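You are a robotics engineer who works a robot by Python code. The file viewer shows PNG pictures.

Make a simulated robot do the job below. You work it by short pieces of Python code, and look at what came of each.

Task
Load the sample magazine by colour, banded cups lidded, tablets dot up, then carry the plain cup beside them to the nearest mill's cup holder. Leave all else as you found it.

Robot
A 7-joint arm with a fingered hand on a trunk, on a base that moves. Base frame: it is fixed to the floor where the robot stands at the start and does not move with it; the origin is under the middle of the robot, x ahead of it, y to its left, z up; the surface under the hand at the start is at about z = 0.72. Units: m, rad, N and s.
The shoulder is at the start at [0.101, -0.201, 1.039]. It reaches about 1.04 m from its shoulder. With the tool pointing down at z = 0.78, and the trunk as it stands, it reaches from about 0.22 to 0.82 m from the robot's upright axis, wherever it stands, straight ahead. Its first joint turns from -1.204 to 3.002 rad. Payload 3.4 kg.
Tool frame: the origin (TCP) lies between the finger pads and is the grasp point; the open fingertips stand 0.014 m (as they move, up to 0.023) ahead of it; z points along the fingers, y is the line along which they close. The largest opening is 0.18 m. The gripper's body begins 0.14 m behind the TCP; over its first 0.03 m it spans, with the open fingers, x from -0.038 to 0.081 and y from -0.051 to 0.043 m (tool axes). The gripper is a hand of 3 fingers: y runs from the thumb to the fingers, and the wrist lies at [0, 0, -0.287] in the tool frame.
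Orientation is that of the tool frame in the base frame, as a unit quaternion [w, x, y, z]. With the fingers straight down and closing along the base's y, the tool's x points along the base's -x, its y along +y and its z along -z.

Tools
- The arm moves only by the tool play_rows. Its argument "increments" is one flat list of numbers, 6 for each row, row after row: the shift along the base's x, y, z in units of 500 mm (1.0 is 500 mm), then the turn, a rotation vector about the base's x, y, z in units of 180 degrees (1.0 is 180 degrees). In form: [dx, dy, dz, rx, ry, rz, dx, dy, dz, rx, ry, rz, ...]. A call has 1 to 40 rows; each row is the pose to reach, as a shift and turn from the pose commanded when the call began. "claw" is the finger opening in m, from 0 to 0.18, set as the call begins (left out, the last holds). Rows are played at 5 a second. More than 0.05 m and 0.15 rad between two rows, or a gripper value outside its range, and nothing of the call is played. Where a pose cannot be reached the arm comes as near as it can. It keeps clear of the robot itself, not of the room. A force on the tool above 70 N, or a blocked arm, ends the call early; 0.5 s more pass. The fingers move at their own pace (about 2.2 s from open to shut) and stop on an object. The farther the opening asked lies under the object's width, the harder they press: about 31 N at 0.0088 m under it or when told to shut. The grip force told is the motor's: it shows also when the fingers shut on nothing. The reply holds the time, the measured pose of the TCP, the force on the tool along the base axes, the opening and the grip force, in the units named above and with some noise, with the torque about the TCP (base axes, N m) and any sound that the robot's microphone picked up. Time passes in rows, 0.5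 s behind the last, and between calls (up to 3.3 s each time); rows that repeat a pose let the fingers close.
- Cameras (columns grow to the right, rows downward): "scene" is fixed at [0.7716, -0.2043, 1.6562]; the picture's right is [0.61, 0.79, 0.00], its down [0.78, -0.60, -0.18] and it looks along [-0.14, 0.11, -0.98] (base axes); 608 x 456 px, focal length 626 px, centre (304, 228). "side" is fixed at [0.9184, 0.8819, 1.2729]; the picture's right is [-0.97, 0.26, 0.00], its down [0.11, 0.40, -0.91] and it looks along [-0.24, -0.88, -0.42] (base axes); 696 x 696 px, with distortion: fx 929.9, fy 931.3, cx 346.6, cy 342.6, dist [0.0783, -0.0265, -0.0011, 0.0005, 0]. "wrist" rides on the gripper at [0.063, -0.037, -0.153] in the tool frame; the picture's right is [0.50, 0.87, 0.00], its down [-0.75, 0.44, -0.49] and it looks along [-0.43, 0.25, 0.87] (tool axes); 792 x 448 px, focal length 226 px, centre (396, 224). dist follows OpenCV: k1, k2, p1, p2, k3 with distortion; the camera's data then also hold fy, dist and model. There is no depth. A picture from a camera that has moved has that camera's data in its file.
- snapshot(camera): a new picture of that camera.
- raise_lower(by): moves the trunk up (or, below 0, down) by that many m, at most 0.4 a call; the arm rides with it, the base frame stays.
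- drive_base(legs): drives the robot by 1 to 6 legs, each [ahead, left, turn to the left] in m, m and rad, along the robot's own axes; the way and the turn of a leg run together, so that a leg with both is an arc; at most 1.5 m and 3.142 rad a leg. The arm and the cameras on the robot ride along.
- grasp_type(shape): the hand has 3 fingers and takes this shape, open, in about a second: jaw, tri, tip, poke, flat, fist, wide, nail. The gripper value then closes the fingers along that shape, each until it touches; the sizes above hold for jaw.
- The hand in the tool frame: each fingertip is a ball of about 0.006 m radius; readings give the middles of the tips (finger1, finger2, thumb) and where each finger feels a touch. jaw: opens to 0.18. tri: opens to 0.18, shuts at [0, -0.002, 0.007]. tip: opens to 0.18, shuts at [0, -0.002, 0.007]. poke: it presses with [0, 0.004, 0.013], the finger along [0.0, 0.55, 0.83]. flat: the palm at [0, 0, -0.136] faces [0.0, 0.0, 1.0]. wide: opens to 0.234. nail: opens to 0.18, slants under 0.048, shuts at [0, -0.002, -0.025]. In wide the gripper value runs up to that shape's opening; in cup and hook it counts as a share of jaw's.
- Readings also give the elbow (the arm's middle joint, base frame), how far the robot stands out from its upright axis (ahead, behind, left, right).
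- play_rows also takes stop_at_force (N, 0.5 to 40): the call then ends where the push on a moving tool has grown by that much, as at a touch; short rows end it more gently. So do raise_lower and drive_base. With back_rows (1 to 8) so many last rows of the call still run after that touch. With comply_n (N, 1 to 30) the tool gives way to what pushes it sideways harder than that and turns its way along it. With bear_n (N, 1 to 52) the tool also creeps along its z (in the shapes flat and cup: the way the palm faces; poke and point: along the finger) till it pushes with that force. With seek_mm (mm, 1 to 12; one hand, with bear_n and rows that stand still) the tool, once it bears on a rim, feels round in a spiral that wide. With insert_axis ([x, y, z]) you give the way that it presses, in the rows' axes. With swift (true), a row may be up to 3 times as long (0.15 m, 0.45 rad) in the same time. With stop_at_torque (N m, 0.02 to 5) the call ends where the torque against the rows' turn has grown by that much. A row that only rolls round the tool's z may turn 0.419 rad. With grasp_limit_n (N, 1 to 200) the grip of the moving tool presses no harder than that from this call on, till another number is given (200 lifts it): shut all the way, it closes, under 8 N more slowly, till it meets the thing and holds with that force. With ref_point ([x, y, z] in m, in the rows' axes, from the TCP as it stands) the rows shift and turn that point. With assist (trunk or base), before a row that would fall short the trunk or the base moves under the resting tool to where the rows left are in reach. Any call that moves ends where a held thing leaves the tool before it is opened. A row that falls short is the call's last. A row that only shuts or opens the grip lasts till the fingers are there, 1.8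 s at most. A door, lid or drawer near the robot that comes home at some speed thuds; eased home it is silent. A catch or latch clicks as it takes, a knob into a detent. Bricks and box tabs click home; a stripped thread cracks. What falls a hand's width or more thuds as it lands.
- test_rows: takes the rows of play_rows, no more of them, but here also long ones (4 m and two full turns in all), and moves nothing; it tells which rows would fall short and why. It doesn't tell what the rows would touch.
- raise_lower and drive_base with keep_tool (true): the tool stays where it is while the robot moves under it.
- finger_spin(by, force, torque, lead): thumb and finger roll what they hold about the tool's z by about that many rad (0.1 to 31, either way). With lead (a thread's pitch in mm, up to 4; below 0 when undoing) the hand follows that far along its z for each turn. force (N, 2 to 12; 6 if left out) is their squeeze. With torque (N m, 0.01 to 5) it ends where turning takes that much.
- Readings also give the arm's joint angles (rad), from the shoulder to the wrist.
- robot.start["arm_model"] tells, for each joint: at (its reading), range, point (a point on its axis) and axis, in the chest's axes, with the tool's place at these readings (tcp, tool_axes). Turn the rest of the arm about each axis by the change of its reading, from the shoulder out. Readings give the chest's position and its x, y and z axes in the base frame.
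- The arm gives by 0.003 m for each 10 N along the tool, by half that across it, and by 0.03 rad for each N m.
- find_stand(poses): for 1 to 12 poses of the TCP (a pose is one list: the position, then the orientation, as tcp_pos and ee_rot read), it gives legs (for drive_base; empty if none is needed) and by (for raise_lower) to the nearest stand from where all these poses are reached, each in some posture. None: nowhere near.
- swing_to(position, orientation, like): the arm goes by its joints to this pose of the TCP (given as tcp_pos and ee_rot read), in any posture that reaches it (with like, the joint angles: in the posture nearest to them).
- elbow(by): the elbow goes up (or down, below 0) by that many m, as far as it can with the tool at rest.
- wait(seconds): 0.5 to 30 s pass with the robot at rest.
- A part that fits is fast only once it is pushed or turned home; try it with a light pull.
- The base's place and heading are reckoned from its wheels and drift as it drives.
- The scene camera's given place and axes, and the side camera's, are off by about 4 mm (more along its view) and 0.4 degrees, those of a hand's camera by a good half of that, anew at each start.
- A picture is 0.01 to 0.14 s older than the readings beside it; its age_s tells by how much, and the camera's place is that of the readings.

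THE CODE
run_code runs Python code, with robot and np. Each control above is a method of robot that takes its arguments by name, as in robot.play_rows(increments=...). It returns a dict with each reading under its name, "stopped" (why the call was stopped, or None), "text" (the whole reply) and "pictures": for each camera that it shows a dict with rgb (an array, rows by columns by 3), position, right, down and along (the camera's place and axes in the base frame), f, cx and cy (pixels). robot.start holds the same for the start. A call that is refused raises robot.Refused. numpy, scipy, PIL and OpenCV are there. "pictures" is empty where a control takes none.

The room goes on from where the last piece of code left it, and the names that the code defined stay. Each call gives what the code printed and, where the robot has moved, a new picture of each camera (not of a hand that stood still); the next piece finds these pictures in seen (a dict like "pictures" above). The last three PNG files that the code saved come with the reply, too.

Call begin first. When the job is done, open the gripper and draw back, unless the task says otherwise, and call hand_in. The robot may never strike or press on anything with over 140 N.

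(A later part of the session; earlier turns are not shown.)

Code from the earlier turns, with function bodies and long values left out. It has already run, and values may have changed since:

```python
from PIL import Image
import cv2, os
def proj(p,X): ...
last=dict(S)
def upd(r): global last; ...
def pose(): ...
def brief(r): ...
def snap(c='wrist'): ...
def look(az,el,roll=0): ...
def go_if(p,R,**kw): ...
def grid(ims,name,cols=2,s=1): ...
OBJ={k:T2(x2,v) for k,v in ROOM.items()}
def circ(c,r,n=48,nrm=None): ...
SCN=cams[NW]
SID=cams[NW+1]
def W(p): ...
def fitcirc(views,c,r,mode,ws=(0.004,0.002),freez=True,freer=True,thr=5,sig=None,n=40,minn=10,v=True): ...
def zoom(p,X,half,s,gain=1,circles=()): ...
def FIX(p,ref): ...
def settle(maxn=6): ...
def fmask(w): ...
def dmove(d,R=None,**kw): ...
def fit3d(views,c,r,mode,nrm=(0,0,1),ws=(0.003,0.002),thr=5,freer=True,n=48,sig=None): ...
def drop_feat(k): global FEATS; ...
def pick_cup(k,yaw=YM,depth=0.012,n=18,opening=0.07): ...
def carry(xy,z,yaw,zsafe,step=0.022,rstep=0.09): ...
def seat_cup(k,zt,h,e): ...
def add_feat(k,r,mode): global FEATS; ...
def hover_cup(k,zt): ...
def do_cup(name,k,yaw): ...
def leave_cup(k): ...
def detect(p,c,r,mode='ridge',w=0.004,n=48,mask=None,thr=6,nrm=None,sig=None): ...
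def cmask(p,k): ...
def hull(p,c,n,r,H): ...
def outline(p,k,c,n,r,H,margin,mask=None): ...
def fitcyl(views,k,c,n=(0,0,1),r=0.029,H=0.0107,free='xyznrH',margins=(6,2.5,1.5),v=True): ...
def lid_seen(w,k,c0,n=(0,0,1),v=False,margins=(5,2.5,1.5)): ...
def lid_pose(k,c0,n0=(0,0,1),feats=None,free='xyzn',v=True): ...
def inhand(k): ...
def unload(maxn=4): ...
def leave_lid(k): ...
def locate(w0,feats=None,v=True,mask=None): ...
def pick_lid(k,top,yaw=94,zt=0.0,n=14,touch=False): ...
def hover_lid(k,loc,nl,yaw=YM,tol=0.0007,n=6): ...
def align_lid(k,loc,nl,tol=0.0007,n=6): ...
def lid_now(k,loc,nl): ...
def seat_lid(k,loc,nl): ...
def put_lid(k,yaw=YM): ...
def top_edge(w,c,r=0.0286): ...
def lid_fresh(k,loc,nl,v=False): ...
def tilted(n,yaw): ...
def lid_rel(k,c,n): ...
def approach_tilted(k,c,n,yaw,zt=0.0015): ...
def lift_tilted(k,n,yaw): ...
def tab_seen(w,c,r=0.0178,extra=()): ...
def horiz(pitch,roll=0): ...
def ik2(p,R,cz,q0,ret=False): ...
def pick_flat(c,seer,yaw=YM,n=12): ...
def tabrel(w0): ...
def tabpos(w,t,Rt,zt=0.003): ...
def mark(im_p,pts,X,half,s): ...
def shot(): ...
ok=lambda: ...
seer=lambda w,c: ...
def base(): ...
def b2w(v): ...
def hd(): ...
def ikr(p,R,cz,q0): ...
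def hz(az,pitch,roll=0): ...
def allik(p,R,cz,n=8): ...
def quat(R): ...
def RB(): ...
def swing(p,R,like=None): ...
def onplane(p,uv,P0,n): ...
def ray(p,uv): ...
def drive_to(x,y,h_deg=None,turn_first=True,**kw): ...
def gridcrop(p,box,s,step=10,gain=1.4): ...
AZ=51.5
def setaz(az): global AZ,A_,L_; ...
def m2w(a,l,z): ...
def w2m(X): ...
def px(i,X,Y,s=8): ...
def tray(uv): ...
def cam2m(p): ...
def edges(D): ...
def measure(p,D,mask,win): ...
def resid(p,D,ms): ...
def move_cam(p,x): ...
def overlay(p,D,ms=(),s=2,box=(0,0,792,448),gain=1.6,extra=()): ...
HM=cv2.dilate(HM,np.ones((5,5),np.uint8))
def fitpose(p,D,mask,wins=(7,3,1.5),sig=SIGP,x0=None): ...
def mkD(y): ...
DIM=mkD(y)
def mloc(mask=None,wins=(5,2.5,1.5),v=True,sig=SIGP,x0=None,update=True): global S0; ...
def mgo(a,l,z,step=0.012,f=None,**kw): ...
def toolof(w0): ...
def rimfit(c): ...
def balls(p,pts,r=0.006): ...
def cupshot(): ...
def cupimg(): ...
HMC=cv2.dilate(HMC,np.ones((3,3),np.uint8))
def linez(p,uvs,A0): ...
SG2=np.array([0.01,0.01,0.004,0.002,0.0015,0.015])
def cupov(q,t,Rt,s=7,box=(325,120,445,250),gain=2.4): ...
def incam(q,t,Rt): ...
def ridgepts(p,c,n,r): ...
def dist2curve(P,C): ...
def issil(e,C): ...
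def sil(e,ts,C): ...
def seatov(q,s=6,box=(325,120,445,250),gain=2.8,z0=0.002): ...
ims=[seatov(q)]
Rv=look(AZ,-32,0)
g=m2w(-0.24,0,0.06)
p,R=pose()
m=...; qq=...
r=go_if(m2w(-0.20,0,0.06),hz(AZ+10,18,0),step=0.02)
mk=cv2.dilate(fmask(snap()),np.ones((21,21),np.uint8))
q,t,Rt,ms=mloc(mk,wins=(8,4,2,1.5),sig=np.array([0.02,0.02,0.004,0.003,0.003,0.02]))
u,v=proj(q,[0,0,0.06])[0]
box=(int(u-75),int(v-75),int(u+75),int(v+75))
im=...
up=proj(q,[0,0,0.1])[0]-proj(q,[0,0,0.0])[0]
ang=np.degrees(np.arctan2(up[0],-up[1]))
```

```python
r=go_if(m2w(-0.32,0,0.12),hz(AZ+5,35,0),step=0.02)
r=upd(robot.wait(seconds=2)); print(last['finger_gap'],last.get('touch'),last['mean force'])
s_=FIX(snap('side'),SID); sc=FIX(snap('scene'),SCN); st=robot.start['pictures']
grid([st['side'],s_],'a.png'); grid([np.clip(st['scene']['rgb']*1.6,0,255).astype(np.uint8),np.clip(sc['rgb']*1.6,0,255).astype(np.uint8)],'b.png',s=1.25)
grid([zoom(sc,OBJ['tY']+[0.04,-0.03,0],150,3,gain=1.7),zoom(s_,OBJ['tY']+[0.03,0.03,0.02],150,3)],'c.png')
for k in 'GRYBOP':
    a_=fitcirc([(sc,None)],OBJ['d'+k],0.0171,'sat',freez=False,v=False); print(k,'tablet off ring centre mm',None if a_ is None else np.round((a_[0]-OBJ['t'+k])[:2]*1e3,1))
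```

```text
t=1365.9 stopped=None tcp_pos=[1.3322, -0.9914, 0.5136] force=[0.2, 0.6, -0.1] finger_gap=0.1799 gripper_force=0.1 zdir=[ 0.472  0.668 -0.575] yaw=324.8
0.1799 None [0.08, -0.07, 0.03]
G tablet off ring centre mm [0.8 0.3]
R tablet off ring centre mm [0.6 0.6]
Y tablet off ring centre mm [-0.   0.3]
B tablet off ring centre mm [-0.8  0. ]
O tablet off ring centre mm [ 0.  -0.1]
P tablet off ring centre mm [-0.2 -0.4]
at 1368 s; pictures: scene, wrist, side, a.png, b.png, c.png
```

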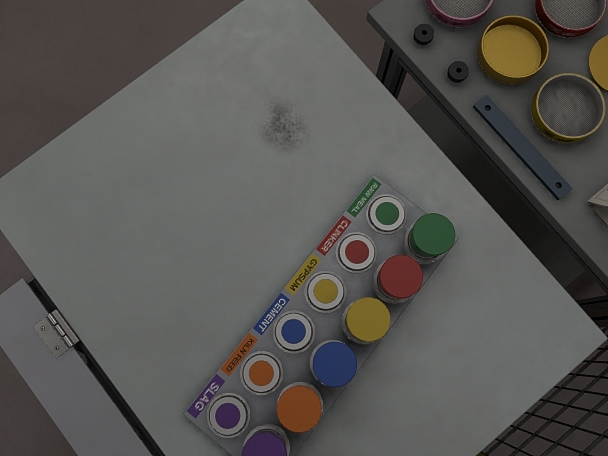

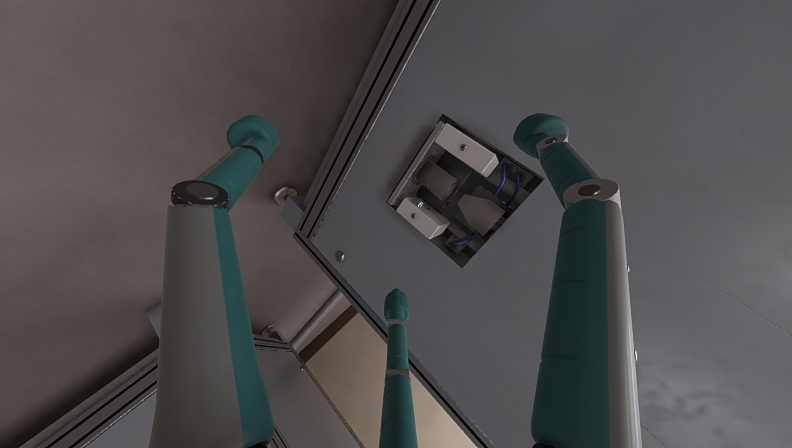

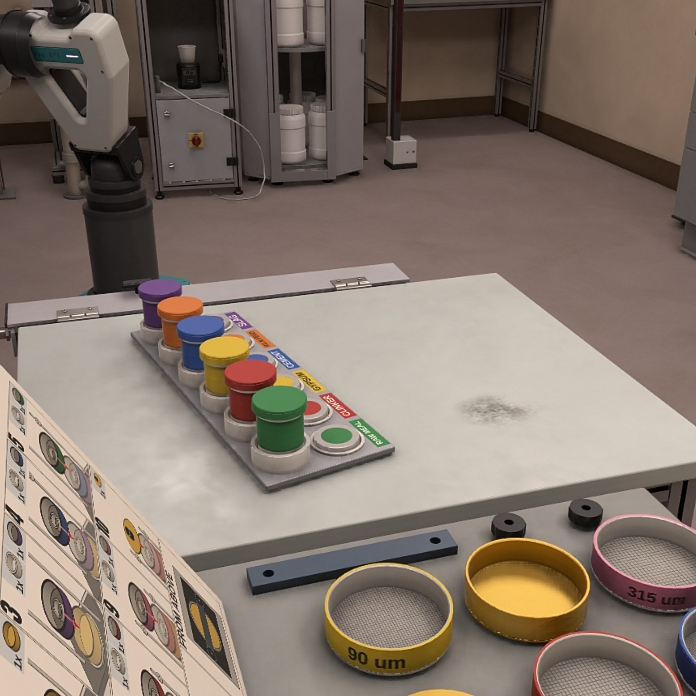

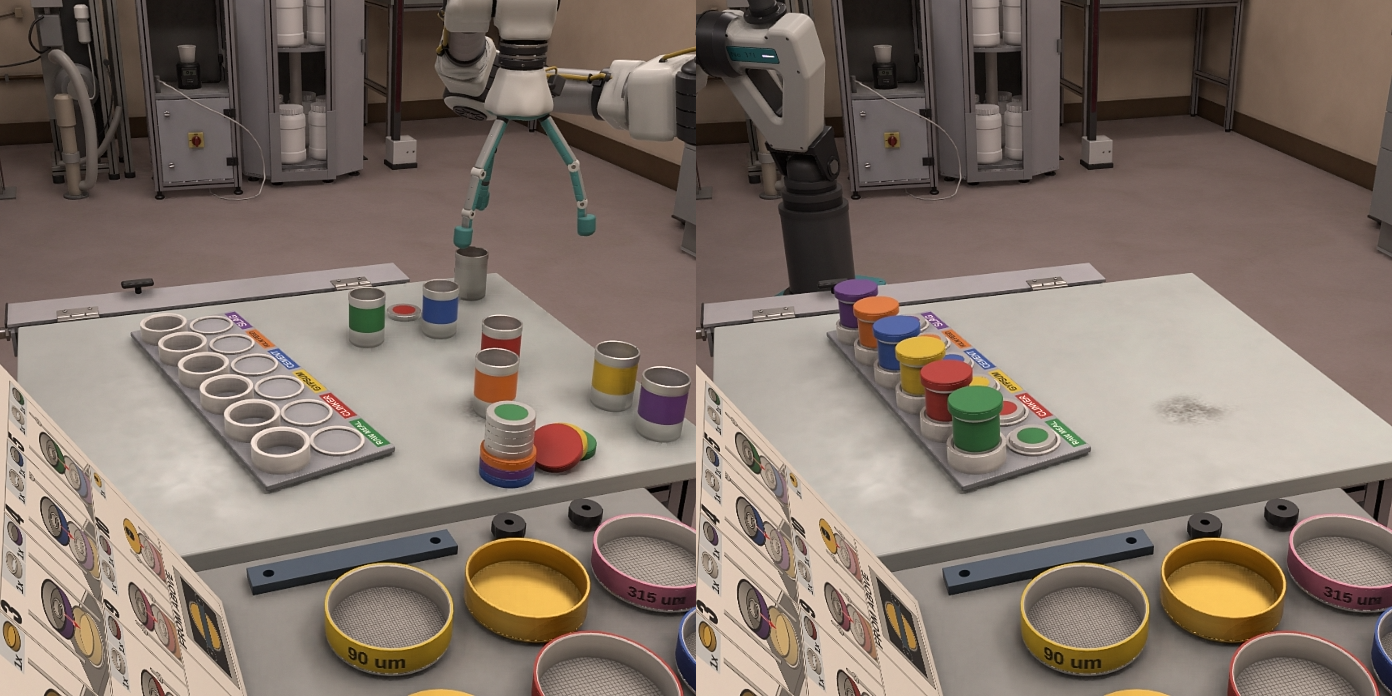

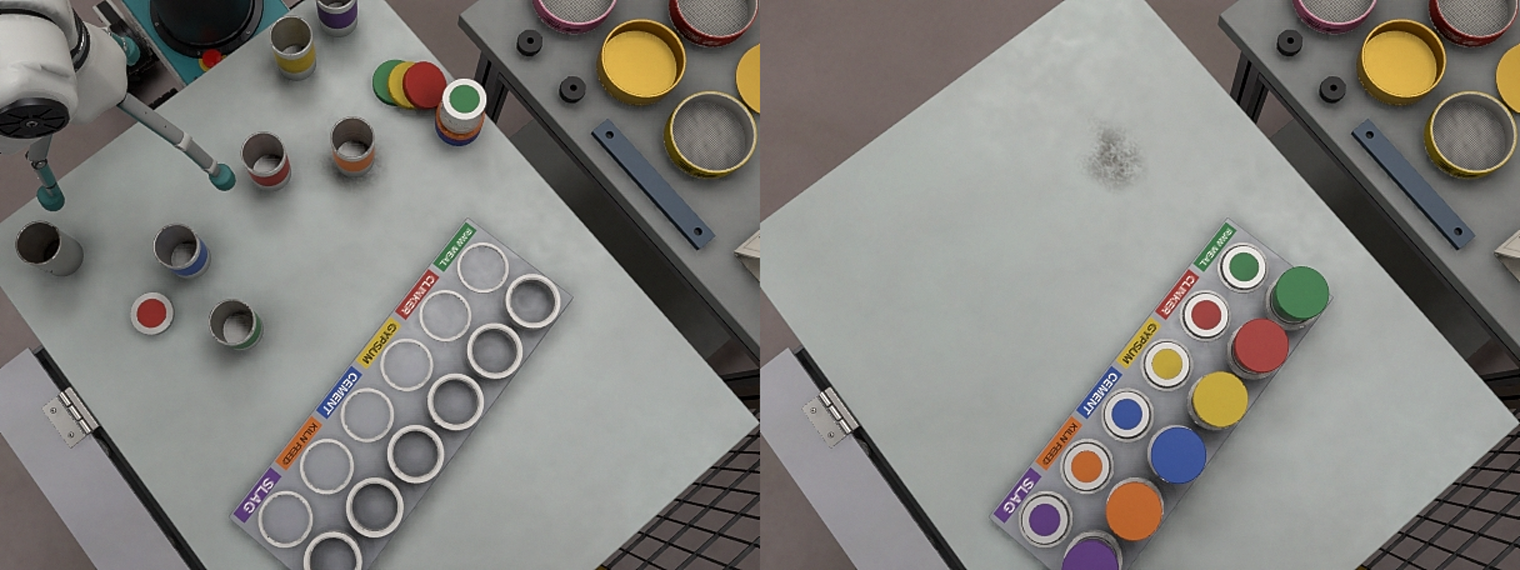

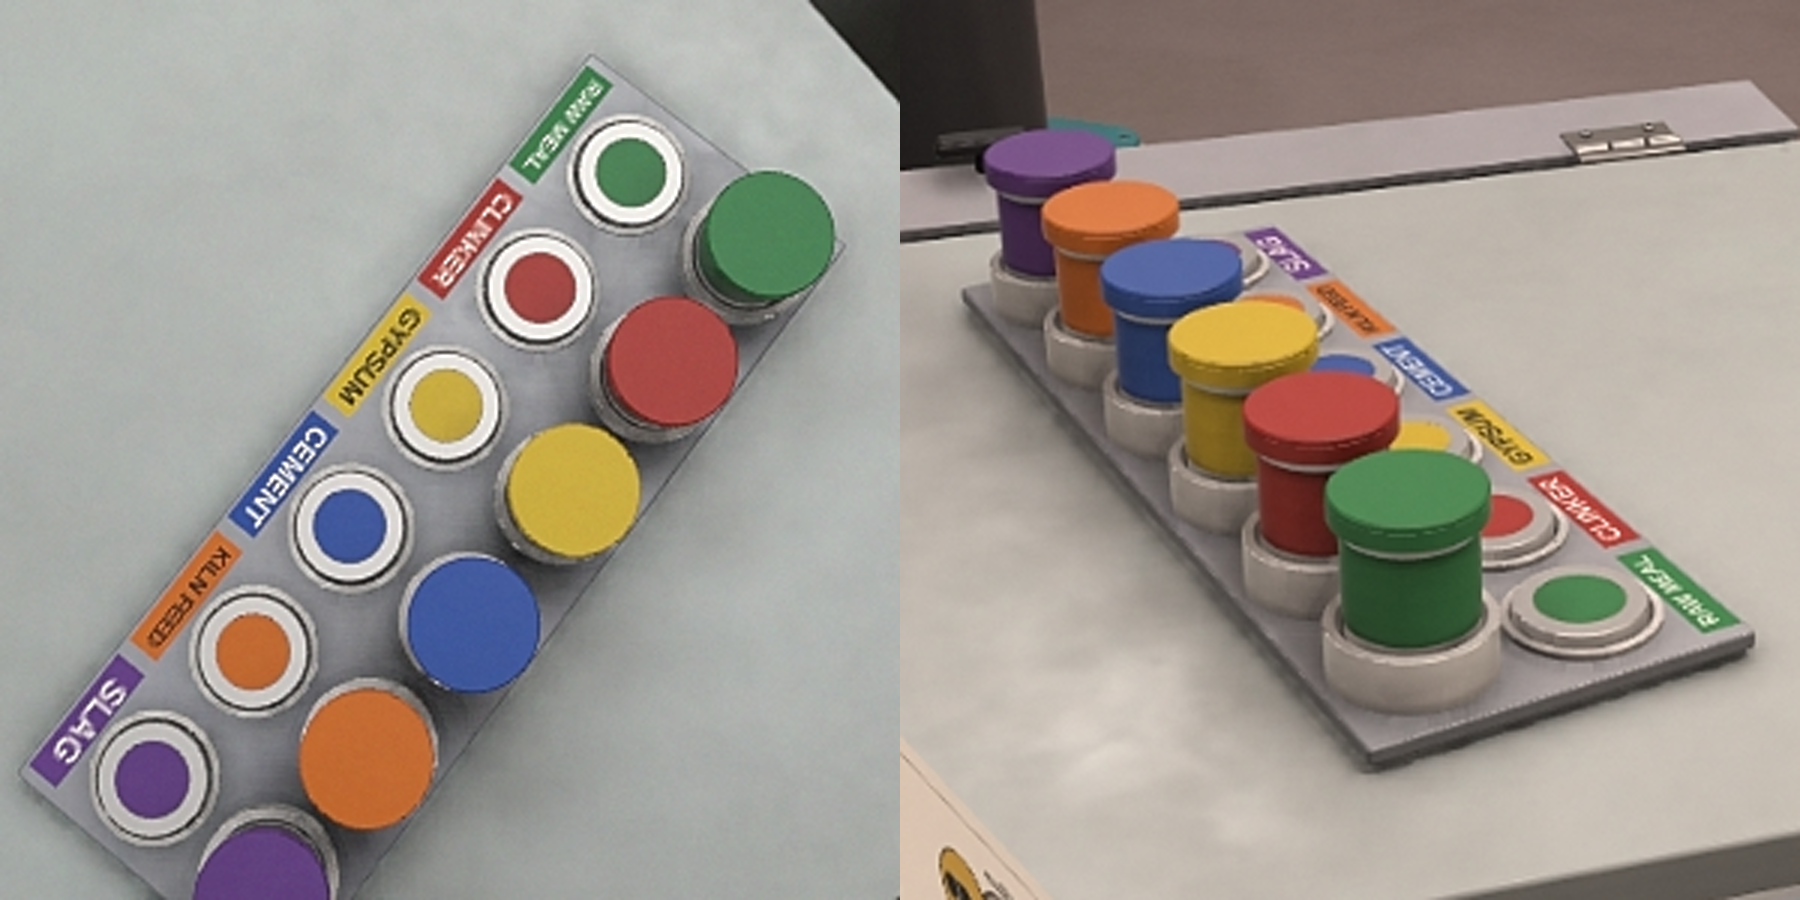

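Request:
hand_in()

```text
Handed in.
```

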